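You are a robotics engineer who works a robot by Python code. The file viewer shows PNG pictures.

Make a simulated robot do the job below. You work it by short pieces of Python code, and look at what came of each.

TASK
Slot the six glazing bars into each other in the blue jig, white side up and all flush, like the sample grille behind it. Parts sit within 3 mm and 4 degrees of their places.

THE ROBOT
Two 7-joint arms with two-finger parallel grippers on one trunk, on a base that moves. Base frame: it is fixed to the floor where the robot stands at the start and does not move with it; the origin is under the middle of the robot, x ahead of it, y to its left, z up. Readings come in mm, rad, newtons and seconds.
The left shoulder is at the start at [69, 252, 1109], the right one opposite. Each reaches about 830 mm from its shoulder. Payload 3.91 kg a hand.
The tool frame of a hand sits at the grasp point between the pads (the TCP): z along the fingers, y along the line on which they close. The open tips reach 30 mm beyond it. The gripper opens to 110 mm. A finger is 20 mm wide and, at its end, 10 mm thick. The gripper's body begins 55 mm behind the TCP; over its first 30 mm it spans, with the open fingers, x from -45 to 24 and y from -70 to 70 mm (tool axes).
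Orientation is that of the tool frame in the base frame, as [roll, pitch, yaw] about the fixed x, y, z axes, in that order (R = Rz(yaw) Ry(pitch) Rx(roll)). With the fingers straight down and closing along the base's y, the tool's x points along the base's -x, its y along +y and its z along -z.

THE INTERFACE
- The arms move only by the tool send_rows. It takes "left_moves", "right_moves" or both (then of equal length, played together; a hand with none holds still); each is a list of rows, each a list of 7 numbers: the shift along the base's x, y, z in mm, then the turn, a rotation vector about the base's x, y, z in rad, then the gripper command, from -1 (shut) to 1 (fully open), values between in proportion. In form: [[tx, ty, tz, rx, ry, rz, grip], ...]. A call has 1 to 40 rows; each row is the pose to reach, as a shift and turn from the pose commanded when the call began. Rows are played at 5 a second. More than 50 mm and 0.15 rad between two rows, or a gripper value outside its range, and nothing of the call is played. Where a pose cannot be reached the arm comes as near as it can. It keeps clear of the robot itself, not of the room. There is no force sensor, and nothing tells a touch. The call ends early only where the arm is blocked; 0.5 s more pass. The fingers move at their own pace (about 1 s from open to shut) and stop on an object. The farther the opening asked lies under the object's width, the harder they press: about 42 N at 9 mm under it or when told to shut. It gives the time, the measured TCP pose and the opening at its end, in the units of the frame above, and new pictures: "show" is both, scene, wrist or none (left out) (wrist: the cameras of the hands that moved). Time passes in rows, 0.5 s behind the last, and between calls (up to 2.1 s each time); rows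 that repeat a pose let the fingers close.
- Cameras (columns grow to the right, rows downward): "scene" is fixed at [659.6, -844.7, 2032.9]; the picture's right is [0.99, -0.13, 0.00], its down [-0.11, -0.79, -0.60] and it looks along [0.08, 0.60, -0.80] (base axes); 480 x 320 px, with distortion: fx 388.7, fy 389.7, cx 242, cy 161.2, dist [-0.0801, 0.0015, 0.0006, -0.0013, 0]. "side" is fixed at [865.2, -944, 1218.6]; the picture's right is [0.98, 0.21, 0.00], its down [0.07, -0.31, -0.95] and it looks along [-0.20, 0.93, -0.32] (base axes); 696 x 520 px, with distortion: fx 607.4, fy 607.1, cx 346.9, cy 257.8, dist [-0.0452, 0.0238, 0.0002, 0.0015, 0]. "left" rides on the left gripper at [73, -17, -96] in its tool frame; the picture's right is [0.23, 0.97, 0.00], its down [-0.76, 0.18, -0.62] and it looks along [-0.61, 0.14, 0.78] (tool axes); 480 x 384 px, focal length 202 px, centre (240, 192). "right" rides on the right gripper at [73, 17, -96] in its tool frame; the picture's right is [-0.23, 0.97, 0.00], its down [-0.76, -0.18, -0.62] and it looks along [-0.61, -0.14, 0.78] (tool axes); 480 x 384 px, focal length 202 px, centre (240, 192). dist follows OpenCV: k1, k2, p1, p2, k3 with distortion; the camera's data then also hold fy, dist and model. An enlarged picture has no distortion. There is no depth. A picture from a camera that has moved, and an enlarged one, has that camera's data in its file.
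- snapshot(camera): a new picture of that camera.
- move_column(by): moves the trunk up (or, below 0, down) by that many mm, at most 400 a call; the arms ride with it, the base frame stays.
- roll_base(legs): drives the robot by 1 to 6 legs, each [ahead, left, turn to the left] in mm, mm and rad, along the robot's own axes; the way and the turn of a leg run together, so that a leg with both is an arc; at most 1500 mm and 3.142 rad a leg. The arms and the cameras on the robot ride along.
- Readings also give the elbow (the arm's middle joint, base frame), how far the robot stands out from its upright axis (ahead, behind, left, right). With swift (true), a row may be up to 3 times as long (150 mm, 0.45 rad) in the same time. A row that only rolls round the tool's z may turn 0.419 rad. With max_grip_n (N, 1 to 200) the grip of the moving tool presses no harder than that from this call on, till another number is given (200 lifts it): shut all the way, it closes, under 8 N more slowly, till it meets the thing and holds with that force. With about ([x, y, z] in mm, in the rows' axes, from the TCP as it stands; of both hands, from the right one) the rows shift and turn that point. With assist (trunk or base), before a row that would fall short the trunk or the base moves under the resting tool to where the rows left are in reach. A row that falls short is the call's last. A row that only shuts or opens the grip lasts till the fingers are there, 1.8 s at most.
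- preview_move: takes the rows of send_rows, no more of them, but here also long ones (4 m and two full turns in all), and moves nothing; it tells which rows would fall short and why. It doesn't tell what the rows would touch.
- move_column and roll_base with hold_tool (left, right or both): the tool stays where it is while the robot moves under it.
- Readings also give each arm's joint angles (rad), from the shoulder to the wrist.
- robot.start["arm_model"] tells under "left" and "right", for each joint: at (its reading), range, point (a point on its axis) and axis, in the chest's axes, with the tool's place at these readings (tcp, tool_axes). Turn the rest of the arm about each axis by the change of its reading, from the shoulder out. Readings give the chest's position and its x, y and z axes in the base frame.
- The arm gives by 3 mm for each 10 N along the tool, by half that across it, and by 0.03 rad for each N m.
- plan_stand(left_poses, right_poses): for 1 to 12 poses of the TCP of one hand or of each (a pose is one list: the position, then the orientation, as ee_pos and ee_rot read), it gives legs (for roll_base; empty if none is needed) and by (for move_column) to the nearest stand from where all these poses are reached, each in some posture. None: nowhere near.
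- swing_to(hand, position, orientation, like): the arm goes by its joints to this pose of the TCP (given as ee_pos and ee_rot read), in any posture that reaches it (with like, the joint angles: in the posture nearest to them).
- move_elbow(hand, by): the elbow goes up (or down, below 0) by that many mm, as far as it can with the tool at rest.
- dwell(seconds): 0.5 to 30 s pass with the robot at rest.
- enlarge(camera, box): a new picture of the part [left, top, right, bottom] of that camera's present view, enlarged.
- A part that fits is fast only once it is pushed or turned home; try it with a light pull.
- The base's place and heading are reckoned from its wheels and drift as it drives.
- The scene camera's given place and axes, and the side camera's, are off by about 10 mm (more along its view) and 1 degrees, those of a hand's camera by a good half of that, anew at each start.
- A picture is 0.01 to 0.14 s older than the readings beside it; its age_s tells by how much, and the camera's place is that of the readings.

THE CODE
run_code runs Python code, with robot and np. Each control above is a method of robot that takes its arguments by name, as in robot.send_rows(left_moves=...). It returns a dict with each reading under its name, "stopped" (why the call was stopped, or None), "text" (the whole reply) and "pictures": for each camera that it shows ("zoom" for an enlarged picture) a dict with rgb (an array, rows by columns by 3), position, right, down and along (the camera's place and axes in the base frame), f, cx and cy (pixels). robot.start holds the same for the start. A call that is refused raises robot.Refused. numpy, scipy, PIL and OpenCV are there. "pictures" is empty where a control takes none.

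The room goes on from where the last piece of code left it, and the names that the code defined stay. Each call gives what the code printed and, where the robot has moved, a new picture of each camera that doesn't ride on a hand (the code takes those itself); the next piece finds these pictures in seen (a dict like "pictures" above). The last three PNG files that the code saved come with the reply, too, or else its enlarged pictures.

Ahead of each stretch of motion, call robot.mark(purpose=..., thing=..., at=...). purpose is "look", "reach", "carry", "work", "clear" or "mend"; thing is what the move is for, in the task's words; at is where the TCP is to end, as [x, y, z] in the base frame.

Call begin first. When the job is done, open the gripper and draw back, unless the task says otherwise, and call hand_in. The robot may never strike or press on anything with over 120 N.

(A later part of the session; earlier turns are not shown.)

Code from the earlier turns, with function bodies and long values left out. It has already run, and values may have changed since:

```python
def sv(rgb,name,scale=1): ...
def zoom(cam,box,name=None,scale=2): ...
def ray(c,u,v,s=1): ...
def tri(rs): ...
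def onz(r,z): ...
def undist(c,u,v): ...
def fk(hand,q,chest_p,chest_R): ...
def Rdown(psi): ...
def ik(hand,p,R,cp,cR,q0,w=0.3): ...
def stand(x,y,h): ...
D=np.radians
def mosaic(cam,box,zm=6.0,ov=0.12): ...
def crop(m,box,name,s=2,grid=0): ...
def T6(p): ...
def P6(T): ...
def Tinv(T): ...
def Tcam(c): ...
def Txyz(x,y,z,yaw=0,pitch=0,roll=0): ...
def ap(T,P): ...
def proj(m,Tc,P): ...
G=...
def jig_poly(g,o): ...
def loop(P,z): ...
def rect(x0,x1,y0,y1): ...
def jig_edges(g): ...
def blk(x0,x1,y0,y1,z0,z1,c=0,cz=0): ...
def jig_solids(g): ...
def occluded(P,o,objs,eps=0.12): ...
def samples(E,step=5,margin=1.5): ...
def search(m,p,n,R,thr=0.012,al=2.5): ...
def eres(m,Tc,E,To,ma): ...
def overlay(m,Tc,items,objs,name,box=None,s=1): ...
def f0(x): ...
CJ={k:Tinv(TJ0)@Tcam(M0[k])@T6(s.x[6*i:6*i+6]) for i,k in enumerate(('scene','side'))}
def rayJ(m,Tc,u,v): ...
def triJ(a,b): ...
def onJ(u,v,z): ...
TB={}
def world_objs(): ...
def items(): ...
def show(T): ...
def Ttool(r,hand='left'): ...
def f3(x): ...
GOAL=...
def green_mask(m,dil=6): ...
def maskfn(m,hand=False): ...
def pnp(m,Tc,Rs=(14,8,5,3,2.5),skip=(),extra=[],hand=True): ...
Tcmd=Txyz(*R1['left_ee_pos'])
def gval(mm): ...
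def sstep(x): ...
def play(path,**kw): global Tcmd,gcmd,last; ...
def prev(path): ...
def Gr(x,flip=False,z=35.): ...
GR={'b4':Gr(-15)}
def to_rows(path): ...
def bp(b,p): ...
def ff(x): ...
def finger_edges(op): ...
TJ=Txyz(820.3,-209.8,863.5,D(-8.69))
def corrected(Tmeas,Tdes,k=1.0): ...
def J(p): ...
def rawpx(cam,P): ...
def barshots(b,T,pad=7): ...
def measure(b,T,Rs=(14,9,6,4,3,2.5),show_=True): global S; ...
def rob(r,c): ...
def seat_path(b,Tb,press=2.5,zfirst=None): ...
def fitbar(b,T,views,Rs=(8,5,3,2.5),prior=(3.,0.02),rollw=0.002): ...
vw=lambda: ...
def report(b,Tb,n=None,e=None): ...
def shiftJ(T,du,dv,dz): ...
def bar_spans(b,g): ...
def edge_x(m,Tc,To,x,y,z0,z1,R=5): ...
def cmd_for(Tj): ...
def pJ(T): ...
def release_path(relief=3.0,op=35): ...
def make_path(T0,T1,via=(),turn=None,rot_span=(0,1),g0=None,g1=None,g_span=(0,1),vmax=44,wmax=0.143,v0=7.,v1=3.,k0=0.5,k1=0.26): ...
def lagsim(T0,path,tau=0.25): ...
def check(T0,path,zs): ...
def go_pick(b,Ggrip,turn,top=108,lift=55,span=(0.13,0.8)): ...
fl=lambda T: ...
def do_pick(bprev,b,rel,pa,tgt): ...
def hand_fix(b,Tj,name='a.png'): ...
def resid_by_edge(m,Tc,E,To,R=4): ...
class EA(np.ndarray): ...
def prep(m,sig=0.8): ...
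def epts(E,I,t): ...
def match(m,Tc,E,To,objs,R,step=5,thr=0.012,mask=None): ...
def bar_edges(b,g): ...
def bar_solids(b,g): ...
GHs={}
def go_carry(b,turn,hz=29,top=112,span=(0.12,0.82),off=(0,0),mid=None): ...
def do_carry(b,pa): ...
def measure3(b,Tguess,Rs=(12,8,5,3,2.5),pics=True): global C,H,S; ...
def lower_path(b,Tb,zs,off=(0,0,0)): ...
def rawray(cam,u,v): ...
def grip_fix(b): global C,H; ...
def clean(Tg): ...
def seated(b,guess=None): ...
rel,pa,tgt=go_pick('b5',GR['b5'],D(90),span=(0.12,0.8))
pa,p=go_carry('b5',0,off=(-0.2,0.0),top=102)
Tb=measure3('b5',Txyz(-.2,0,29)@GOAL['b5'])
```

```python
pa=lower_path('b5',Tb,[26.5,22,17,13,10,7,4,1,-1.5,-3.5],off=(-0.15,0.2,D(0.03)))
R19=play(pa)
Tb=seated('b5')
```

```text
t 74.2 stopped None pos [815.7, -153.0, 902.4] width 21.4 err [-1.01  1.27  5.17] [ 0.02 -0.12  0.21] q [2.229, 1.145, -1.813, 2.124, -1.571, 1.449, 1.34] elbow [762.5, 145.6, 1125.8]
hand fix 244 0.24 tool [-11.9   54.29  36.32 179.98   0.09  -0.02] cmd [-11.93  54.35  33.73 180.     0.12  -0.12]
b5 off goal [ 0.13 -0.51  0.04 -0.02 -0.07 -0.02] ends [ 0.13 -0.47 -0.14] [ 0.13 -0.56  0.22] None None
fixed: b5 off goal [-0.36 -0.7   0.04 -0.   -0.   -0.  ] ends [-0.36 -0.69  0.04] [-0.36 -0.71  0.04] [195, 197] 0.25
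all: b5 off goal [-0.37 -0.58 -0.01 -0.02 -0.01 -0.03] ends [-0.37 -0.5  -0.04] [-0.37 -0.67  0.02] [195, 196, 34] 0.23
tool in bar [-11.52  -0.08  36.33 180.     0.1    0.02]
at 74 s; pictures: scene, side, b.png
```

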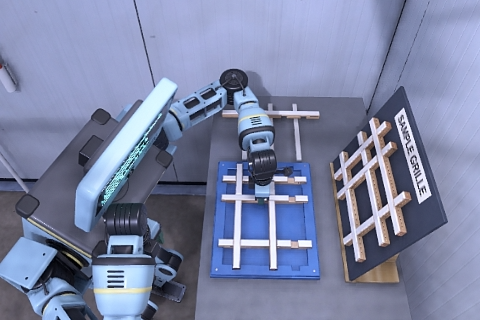

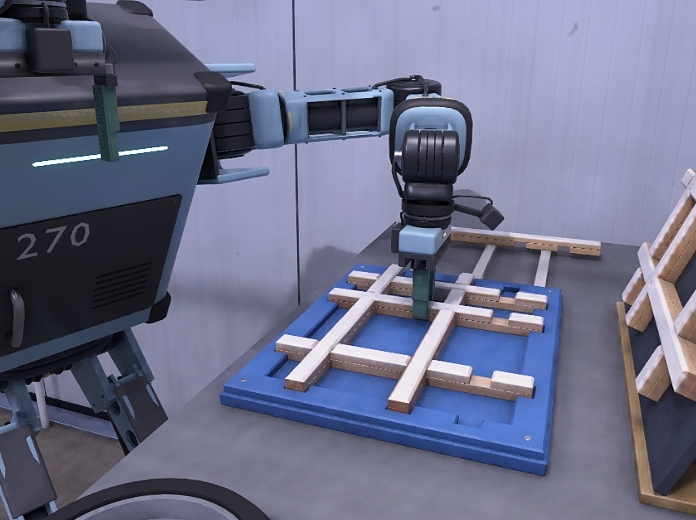

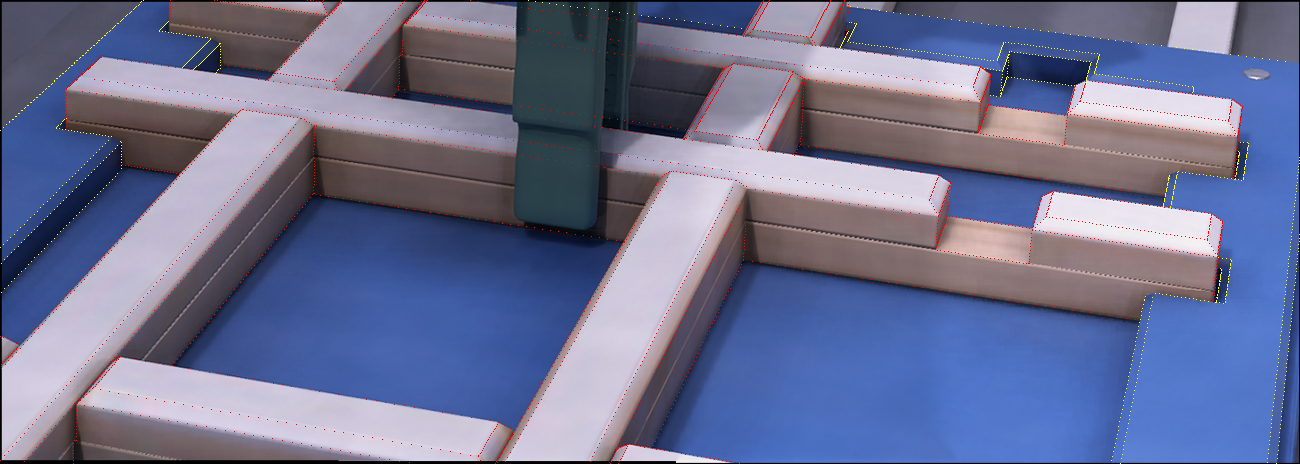

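```python
BIAS=np.array([1.2,0.3,1.0,-0.15])
GR['b2']=Gr(0,z=36)
rel,pa,tgt=go_pick('b2',GR['b2'],0,top=102)
p=prev(rel+pa);assert 'every row is in reach' in p['text']
hov=cmd_for(Txyz(0,0,0)@GOAL['b2']@GR['b2'])
p2=make_path(tgt,hov,via=[J([30,465,110]),J([95,0,110])],turn=D(90),rot_span=(0.15,0.85),g0=-1)
p=prev(pa[1::2]+p2[1::2]+p2[-1:]);assert 'every row is in reach' in p['text']
R20=do_pick('b5','b2',rel,pa,tgt)
grip_fix('b2')
for b in ('b4','b6','b1','b3','b5'): measure(b,TB[b],Rs=(6,4,3,2.5),show_=False)
```

```text
rows 21 z 55 leaving [0.06 0.6  0.  ] arriving [-0.13 -1.2   0.  ]
23 every row is in reach
23 every row is in reach
t 74.9 stopped None pos [816.3, -154.2, 900.5] width 35.4 err [-0.41  0.07  0.27] [ 0.02 -0.12  0.21] q [2.229, 1.141, -1.812, 2.126, -1.571, 1.449, 1.344] elbow [761.2, 146.3, 1127.5]
t 79.9 stopped None pos [921.2, 246.4, 896.9] width 21.6 err [-0.27  0.66 -0.74] [0.05 0.11 0.26] q [2.29, 1.761, -1.799, 1.445, -1.607, 1.546, 0.058] elbow [612.2, 281.3, 1096.8]
tool [ 25.22 463.72  29.3  179.46   1.83  -3.86] 4 0.0 cmd [  31.18  465.6    34.14 -180.     -0.     -0.16] bar [ 29.96 464.56  -2.86  -0.    -0.    -0.  ] [8] 0.12 tool in bar [ -4.74  -0.84  32.16 179.46   1.83  -3.86]
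b4 off goal [-0.2  -0.18 -0.01 -0.    0.    0.11] ends [-0.2  -0.48  0.  ] [-0.2   0.12 -0.01] [278, 266] 0.21
b6 off goal [-0.14  0.39 -0.17  0.02 -0.04 -0.  ] ends [-0.14  0.4  -0.3 ] [-0.14  0.38 -0.03] [203, 190] 0.15
b1 off goal [-0.12 -0.11  0.05 -0.03 -0.    0.08] ends [-0.12 -0.32  0.03] [-0.12  0.1   0.06] [240, 226] 0.26
b3 off goal [-0.23  0.51 -0.19  0.09 -0.04 -0.03] ends [-0.23  0.61 -0.33] [-0.23  0.41 -0.04] [203, 152] 0.31
b5 off goal [-0.36 -0.73  0.07 -0.   -0.01 -0.02] ends [-0.36 -0.69  0.04] [-0.36 -0.78  0.09] [207, 201] 0.23
at 80 s; pictures: scene, side, c.png
```

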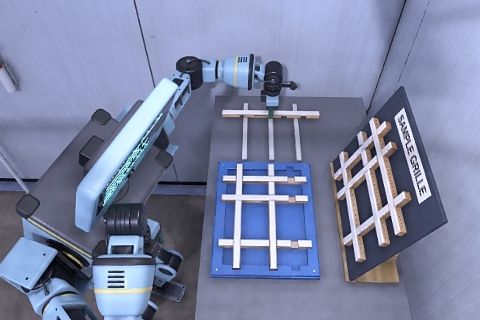

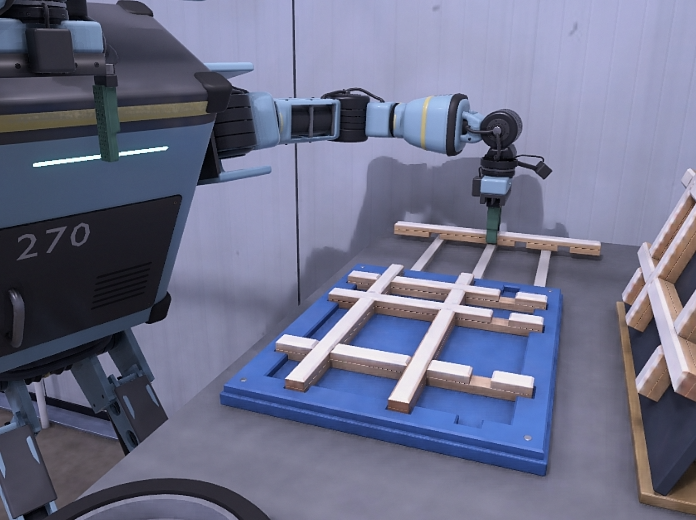

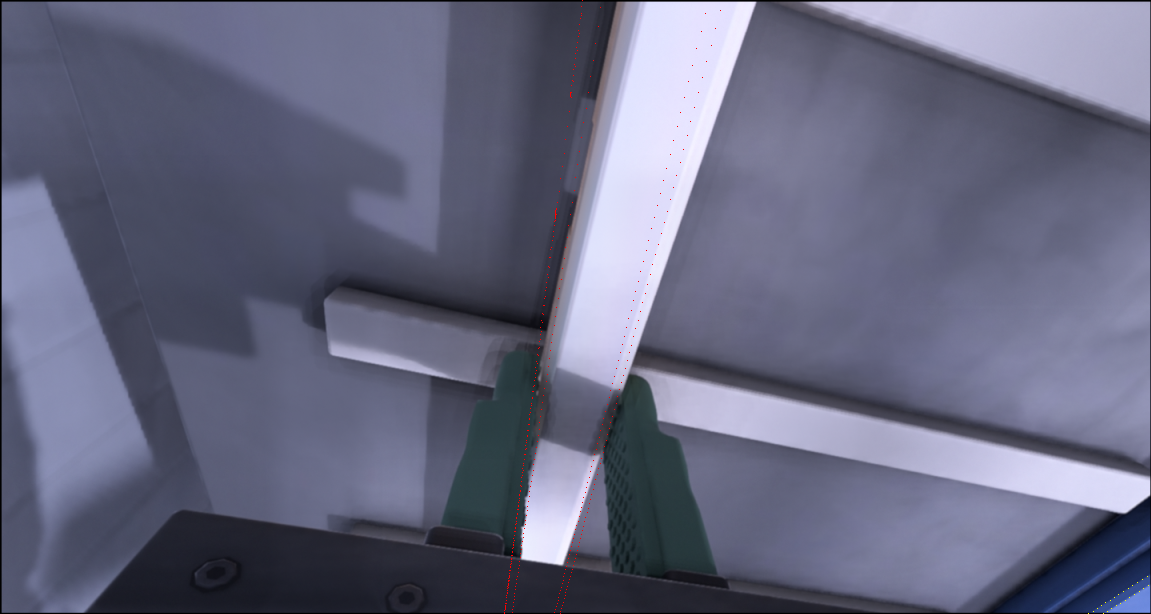

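```python
TB['b2']=Txyz(30,465.3,-2.9)
S=barshots('b2',TB['b2']);Tb,n,e=fitbar('b2',TB['b2'],vw(),Rs=(8,5,3,2.5));print(show(Tb),n,e);TB['b2']=Tb
GHs['b2']=clean(Gr(-0.2,z=36))
overlay(S['side'],CJ['side'],[(np.asarray(finger_edges(21.6)),Tb@GHs['b2'],(255,255,0)),(bar_edges('b2',G),Tb,(255,0,0))],[(Tb,bar_solids('b2',G))],'a.png',[S['side']['rgb'].shape[1]//2-200,0,S['side']['rgb'].shape[1]//2+200,260],3)
BIAS=np.array([0.2,0.3,0.6,0.1])
pa,p=go_carry('b2',D(90),off=(-0.23,-0.35),span=(0.1,0.75))
```

```text
[ 30.01 465.97  -2.81   0.01  -0.03   0.02] [282, 264] 0.14
rows 25 z 62 leaving [ 0.14 -1.    0.02] arriving None
rows 25 z 70 leaving [ 0.5  -3.66  0.33] arriving [-0.05  0.37 -0.  ]
[ 31.38 465.71   7.21  -0.16] [231.32 465.13   7.21] [-168.55  466.28    7.21]
[ 31.64 463.86  46.68  -0.16] [231.57 463.29  46.69] [-168.3   464.44   46.68]
[ 40.61 398.25  72.23  11.09] [236.82 436.7   72.23] [-155.59  359.79   72.23]
[ 48.45 340.73  74.76  27.43] [225.91 432.83  74.77] [-129.01  248.63   74.76]
[ 55.1  291.81  75.69  43.77] [199.49 430.11  75.69] [-89.28 153.51  75.69]
[ 61.69 243.3   75.99  60.1 ] [161.34 416.64  75.99] [-37.96  69.97  75.99]
[ 69.22 187.9   75.89  76.44] [116.09 382.27  75.89] [22.35 -6.46 75.89]
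[ 80.1  108.25  74.94  90.01] [ 80.06 308.19  74.94] [ 80.14 -91.69  74.94]
[88.54 46.71 72.77 90.1 ] [ 88.19 246.65  72.77] [  88.89 -153.22   72.77]
[93.54 10.27 68.83 90.1 ] [ 93.2  210.21  68.83] [  93.89 -189.67   68.83]
[94.8   1.09 50.51 90.1 ] [ 94.46 201.02  50.51] [  95.15 -198.85   50.51]
[94.94  0.08 37.42 90.1 ] [ 94.59 200.01  37.42] [  95.29 -199.86   37.42]
[94.96 -0.05 29.6  90.1 ] [ 94.61 199.89  29.6 ] [  95.31 -199.99   29.6 ]
25 every row is in reach
at 80 s; pictures: scene, side, a.png
```

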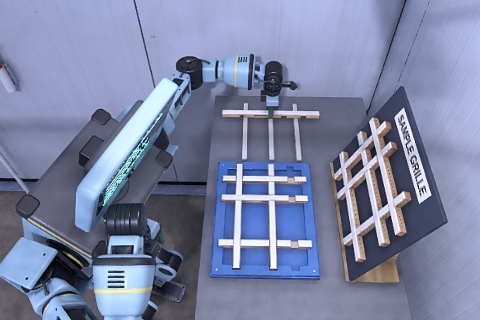

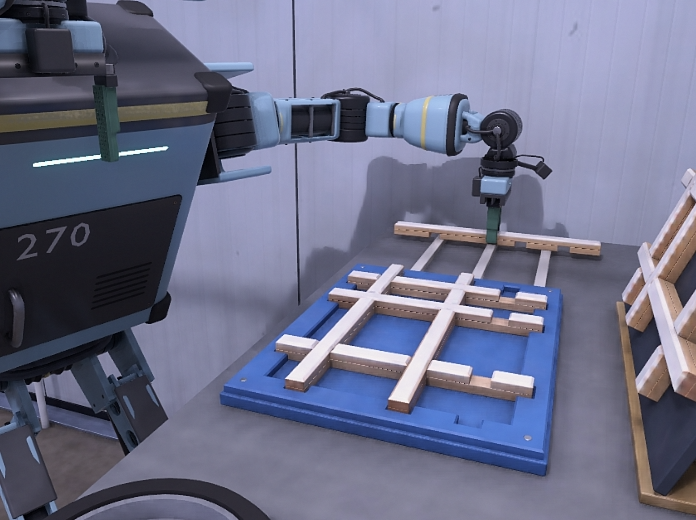

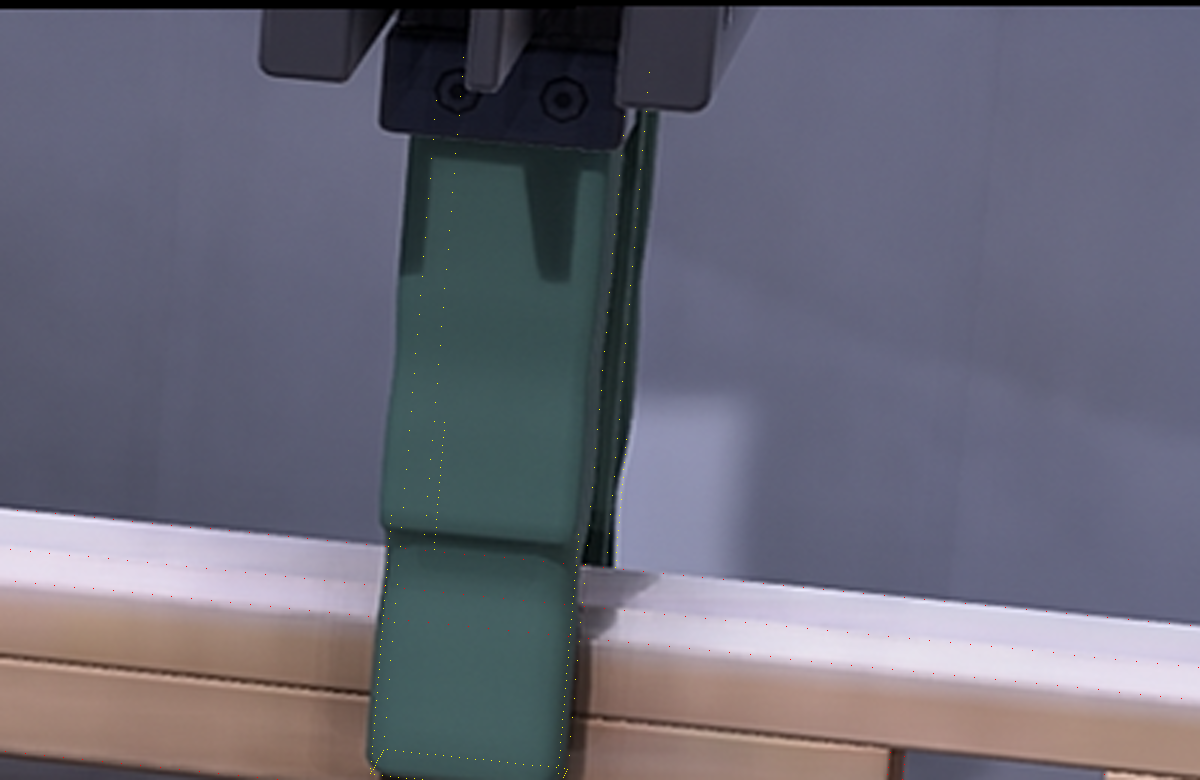

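```python
R21=do_carry('b2',pa)
Tb=measure3('b2',Txyz(-.2,-.35,29)@GOAL['b2'])
```

```text
t 85.3 stopped None pos [912.9, -224.1, 930.3] width 21.6 err [-1.38  0.32  1.2 ] [ 0.01  0.09 -0.11] q [2.231, 0.862, -1.754, 1.641, -1.475, 1.496, 2.705] elbow [798.9, 59.2, 1140.3]
hand fix 247 0.21 tool [ 94.37  -1.07  64.08 179.98  -0.01  90.04] cmd [ 95.11  -0.25  65.6  180.     0.    90.1 ]
b2 off goal [-0.87  0.76 28.08 -0.02 -0.01  0.04] ends [-0.87  0.61 28.05] [-0.87  0.91 28.11] None None
fixed: b2 off goal [-0.37  0.66 28.58  0.08  0.02  0.04] ends [-0.37  0.53 28.64] [-0.37  0.78 28.52] [151, 132] 0.2
all: b2 off goal [-0.33  0.7  28.44  0.09  0.05  0.05] ends [-0.33  0.54 28.61] [-0.33  0.86 28.27] [152, 132, 47] 0.2
tool in bar [ -0.77  -0.03  35.64 179.89  -0.06  -0.  ]
at 85 s; pictures: scene, side, a.png, b.png, c.png
```

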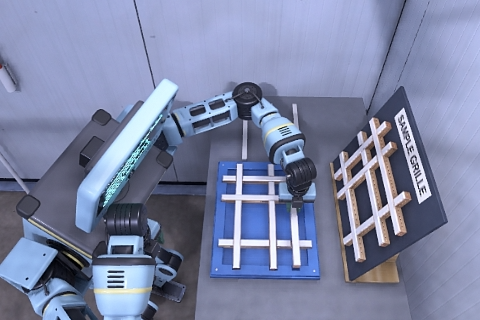

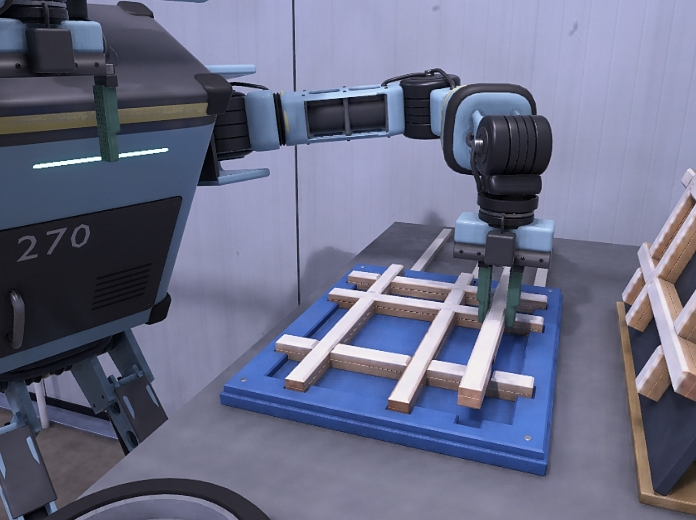

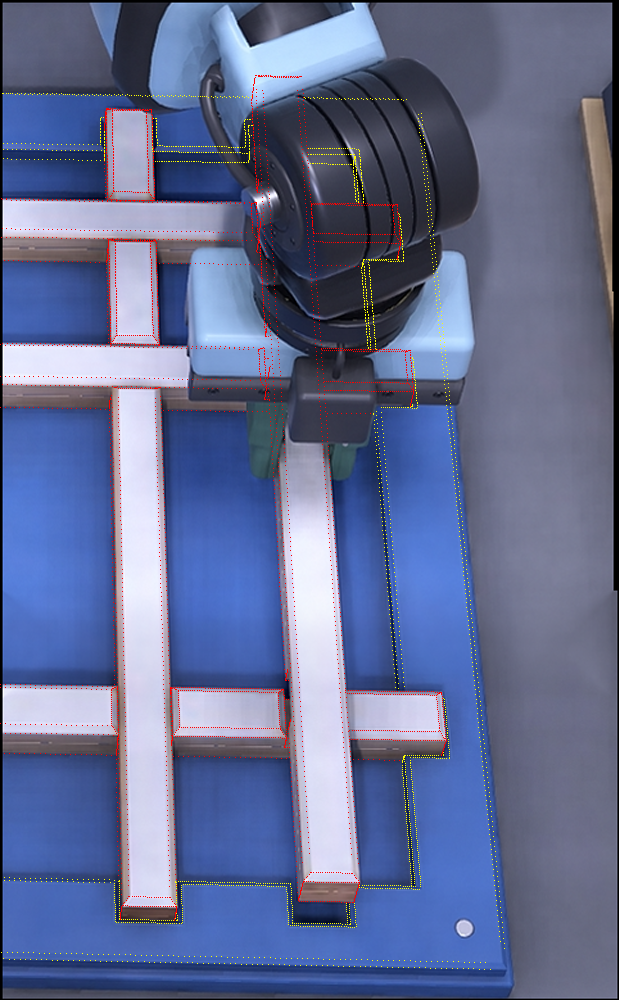

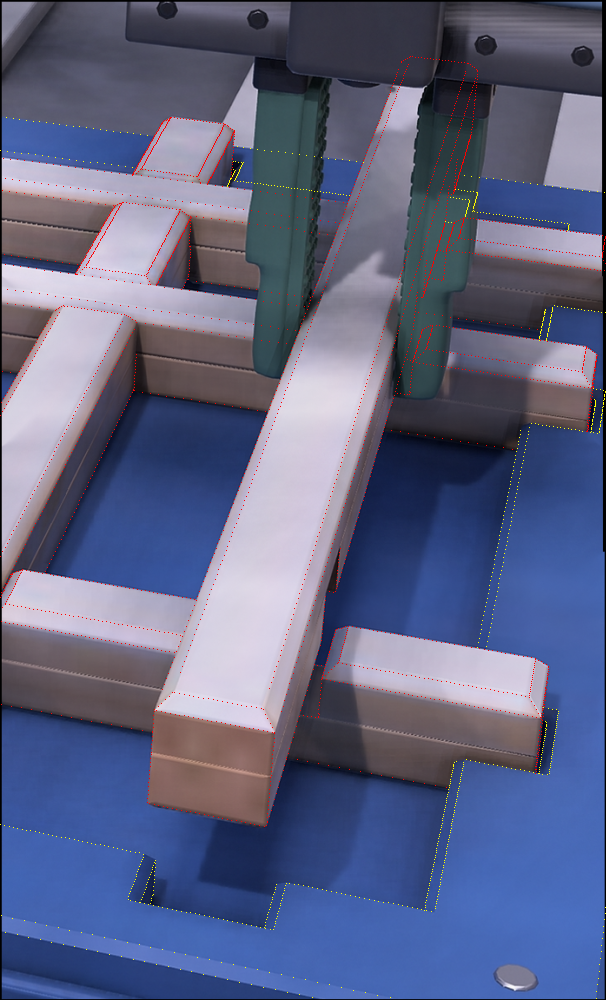

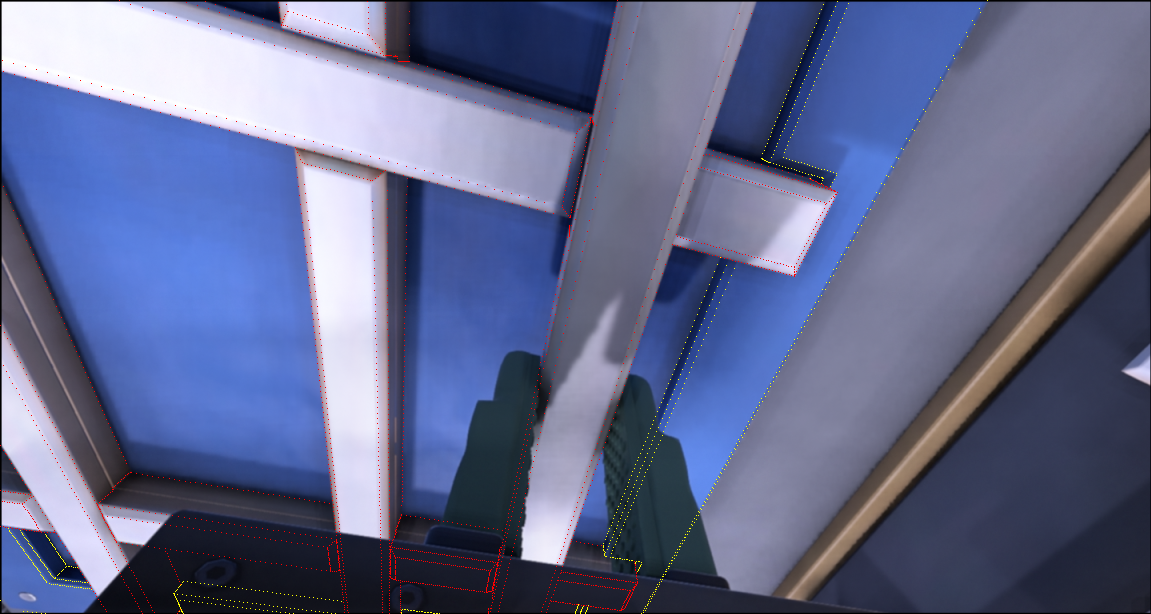

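```python
pa=lower_path('b2',Tb,[26,21.5,17,13,10,7,4,1,-2,-4.5],off=(-0.38,0.36,D(0.01)))
R22=play(pa)
Tb=seated('b2',Txyz(0,0,max(0,(Ttool(last)[2,3]-Tcmd[2,3]-4.5)))@GOAL['b2'])
```

```text
t 87.5 stopped None pos [913.3, -223.9, 900.9] width 21.6 err [-1.25  0.64  4.74] [-0.64  0.28 -0.02] q [2.176, 0.862, -1.78, 1.634, -1.508, 1.426, 2.698] elbow [798.9, 59.6, 1130.7]
hand fix 183 0.28 tool [ 95.15  -0.39  36.03 179.88   0.13  90.24] cmd [ 95.39  -0.33  32.66 179.91  -0.05  90.06]
b2 off goal [-0.27 -0.08  0.03 -0.12  0.13  0.24] ends [-0.27 -0.92  0.48] [-0.27  0.76 -0.42] None None
fixed: b2 off goal [ 0.06 -0.19 -1.21  0.04  0.34  0.11] ends [ 0.06 -0.58 -0.02] [ 0.05  0.2  -2.4 ] [102, 105] 0.14
all: b2 off goal [ 0.17 -0.28 -0.71  0.08  0.19  0.08] ends [ 0.17 -0.55 -0.06] [ 0.17 -0.01 -1.36] [116, 102, 42] 0.16
tool in bar [ -0.68   0.18  36.73 179.81  -0.06   0.16]
at 88 s; pictures: scene, side, b.png
```

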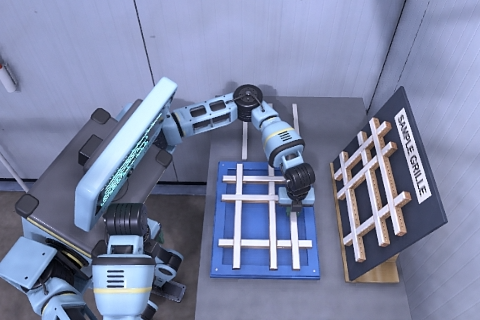

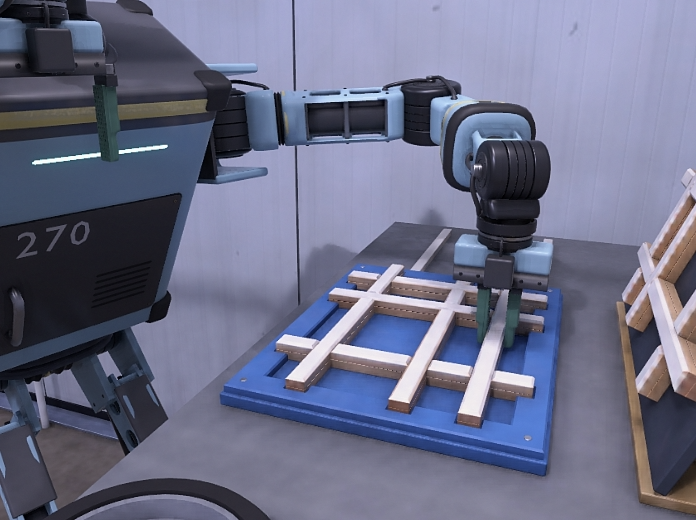

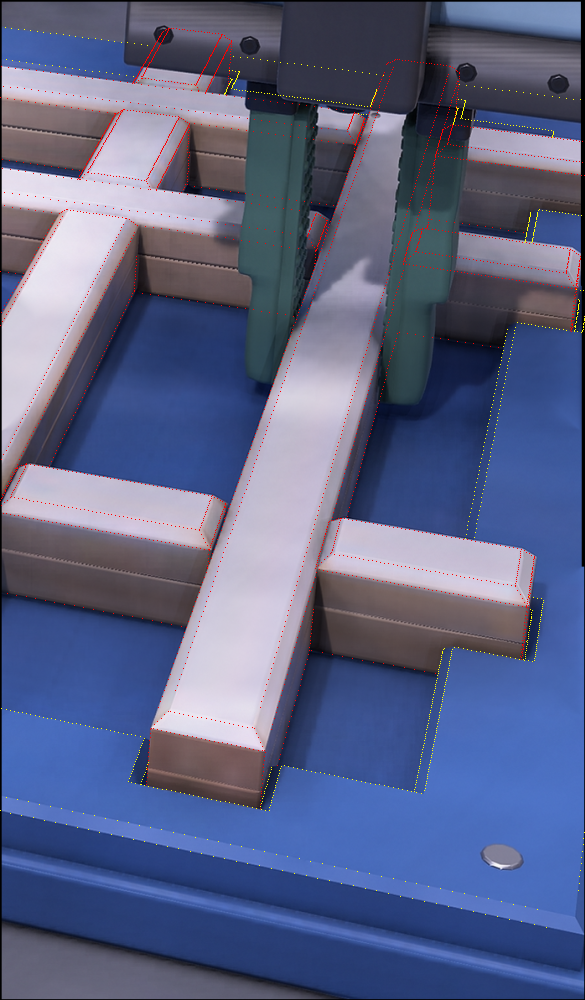

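```python
rel,T=release_path(relief=3.5)
end=shiftJ(T,-110,270,170)
pa=make_path(T,end,via=[shiftJ(T,0,0,45)[:3,3],shiftJ(T,-10,20,130)[:3,3]],g0=gval(35),g1=1.0,g_span=(0.2,0.8),v1=10,k1=0.5);check(T,pa,[56])
p=prev(rel+pa);assert 'every row is in reach' in p['text']
robot.mark(purpose='clear',thing='finished grille in the blue jig',at=fl(end))
R23=play(rel+pa)
MF={'scene':mosaic('scene',[205,150,325,285]),'side':mosaic('side',[230,245,570,450])}
for b in TB: TB[b]=GOAL[b].copy()
for it in range(2):
  for b in ('b4','b6','b1','b3','b5','b2'):
    TB[b],n,e=fitbar(b,TB[b],[(MF['scene'],CJ['scene'],False),(MF['side'],CJ['side'],False)],Rs=(7,4,3,2.5) if it==0 else (3,2.5),rollw=0.01)
    if it: report(b,TB[b],n,e)
sv(MF['scene']['rgb'],'a.png',1.4);sv(MF['side']['rgb'],'b.png',0.75)
```

```text
rows 13 z 56 leaving [-0.38  0.75  0.  ] arriving None
15 every row is in reach
t 91.3 stopped None pos [845.8, 60.6, 1069.7] width 110.0 err [-0.8   1.62  0.04] [-0.28  0.04 -0.13] q [2.536, 1.609, -1.548, 1.958, -1.391, 2.021, 2.327] elbow [658.2, 260.9, 1119.9]
b4 off goal [ 0.2   0.19 -0.1  -0.08  0.02  0.21] ends [ 0.21 -0.37 -0.05] [ 0.2   0.75 -0.15] [254, 235] 0.21
b6 off goal [ 0.02  0.02 -0.12  0.06 -0.03 -0.02] ends [ 0.02  0.1  -0.24] [ 0.02 -0.07 -0.01] [206, 190] 0.16
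b1 off goal [ 0.17  0.25  0.03 -0.13 -0.01  0.17] ends [ 0.17 -0.2  -0.  ] [0.17 0.7  0.07] [216, 199] 0.29
b3 off goal [-0.06  0.3  -0.2   0.99 -0.03 -0.01] ends [-0.06  0.35 -0.31] [-0.06  0.26 -0.09] [217, 157] 0.21
b5 off goal [ 0.12  0.03  0.08  0.   -0.03  0.1 ] ends [ 0.12 -0.23  0.01] [0.12 0.3  0.15] [176, 176] 0.26
b2 off goal [ 0.3  -0.36  0.03  0.38 -0.03  0.02] ends [ 0.3  -0.44 -0.09] [ 0.3  -0.28  0.14] [181, 151] 0.14
at 91 s; pictures: scene, side, a.png, b.png
```

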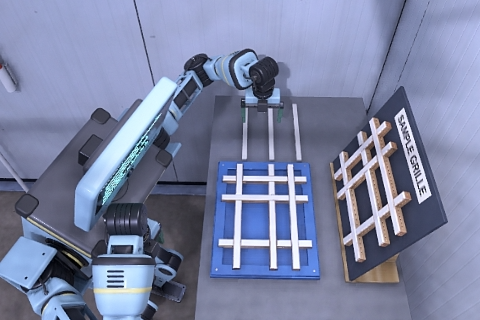

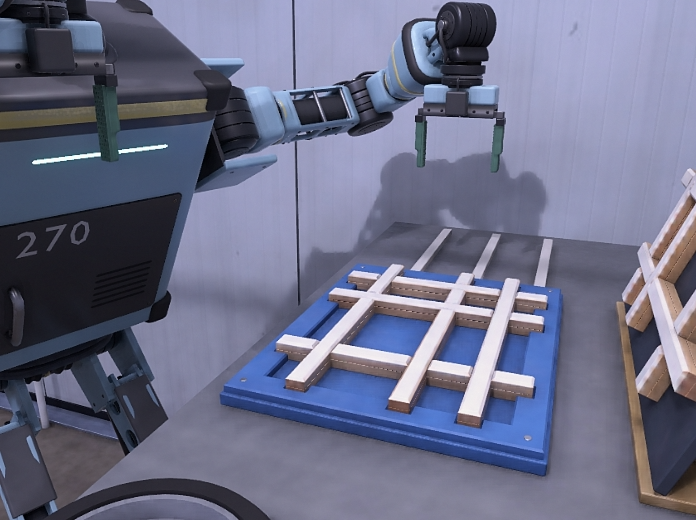

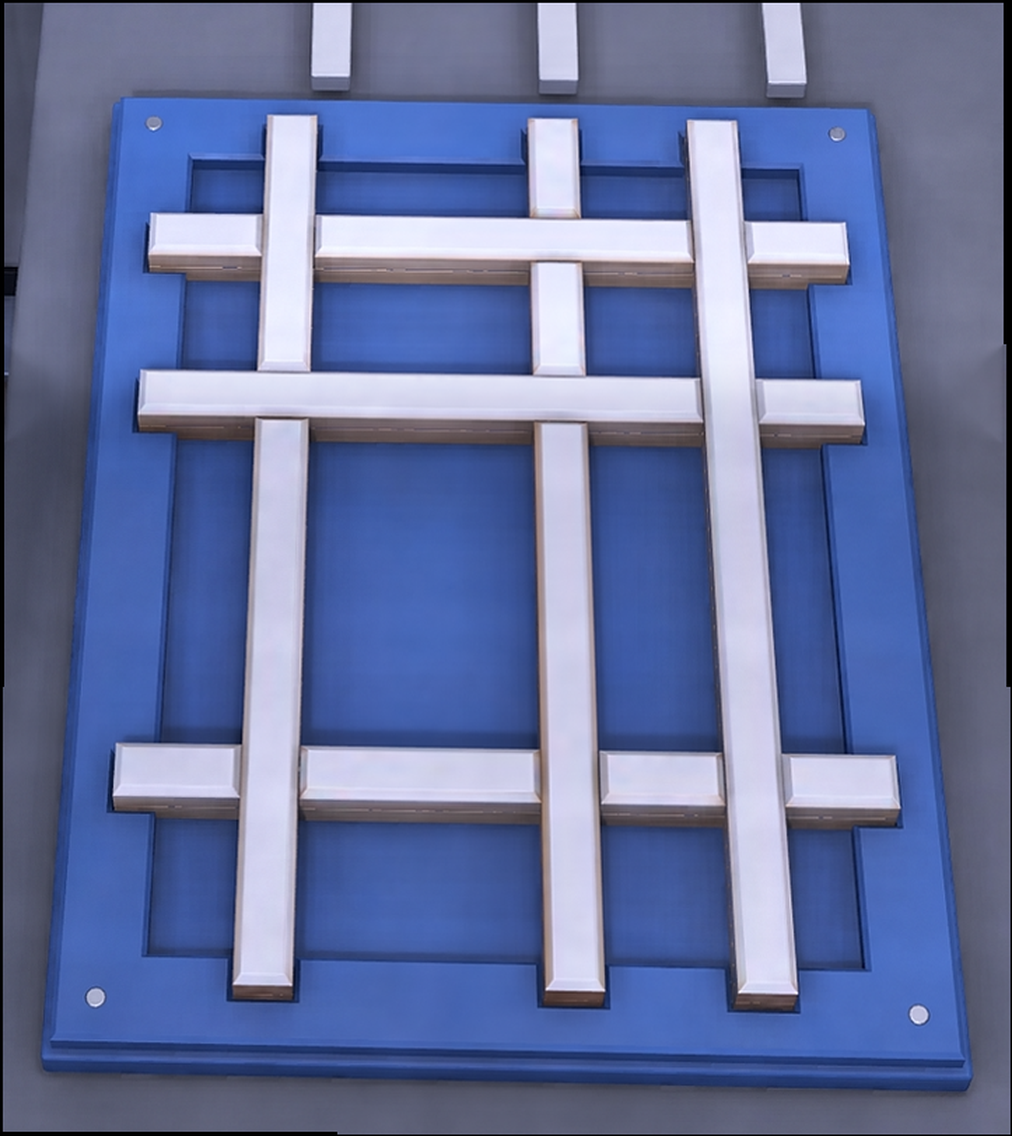

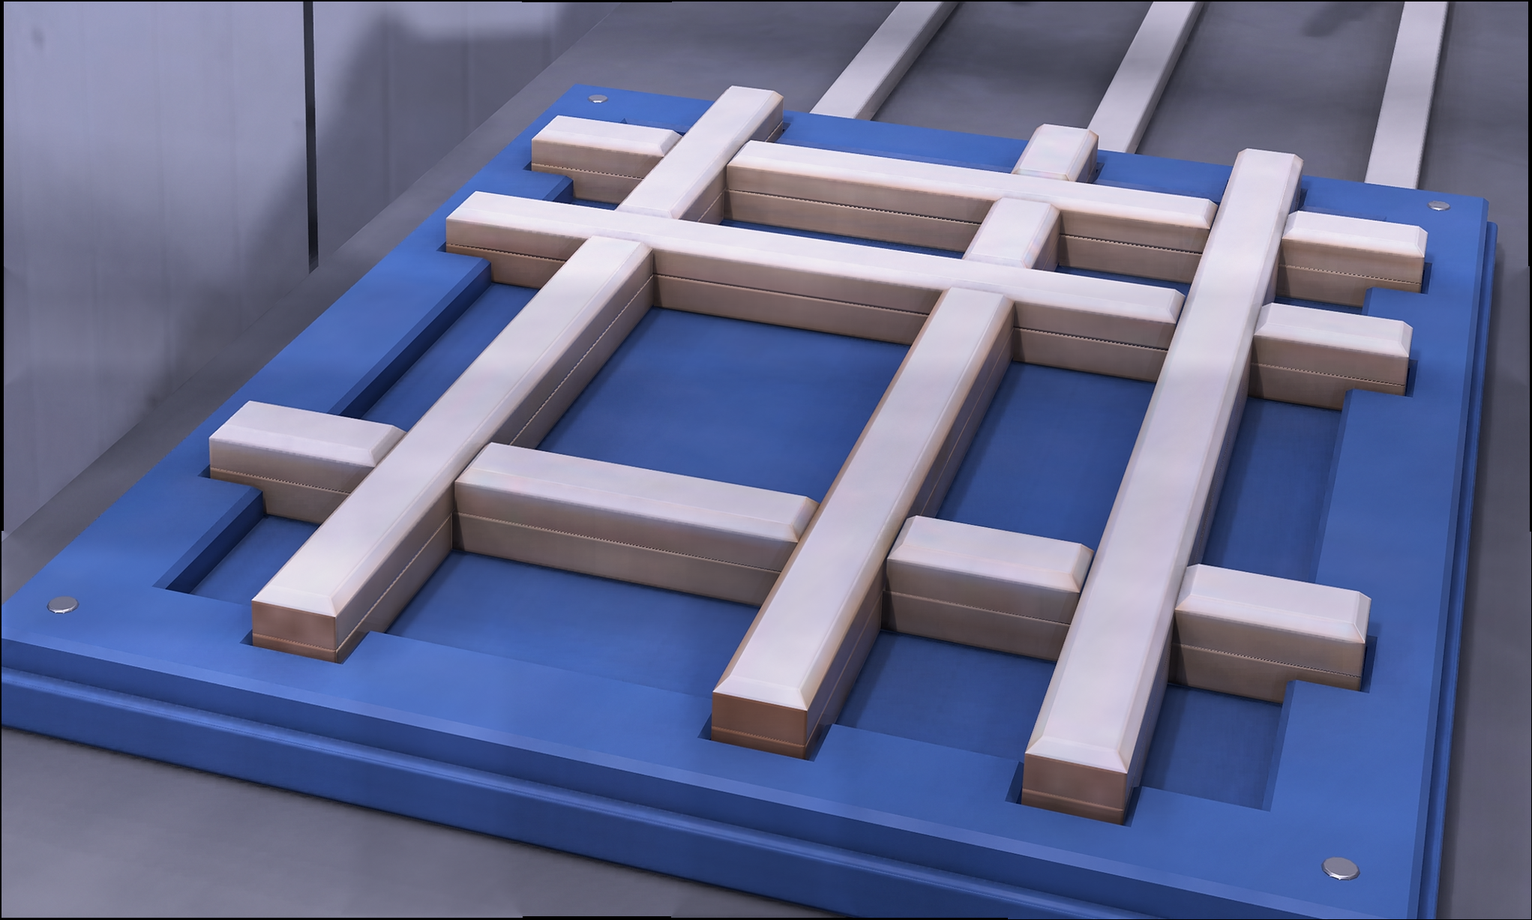

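Request:
hand_in()

```text
Handed in.
```

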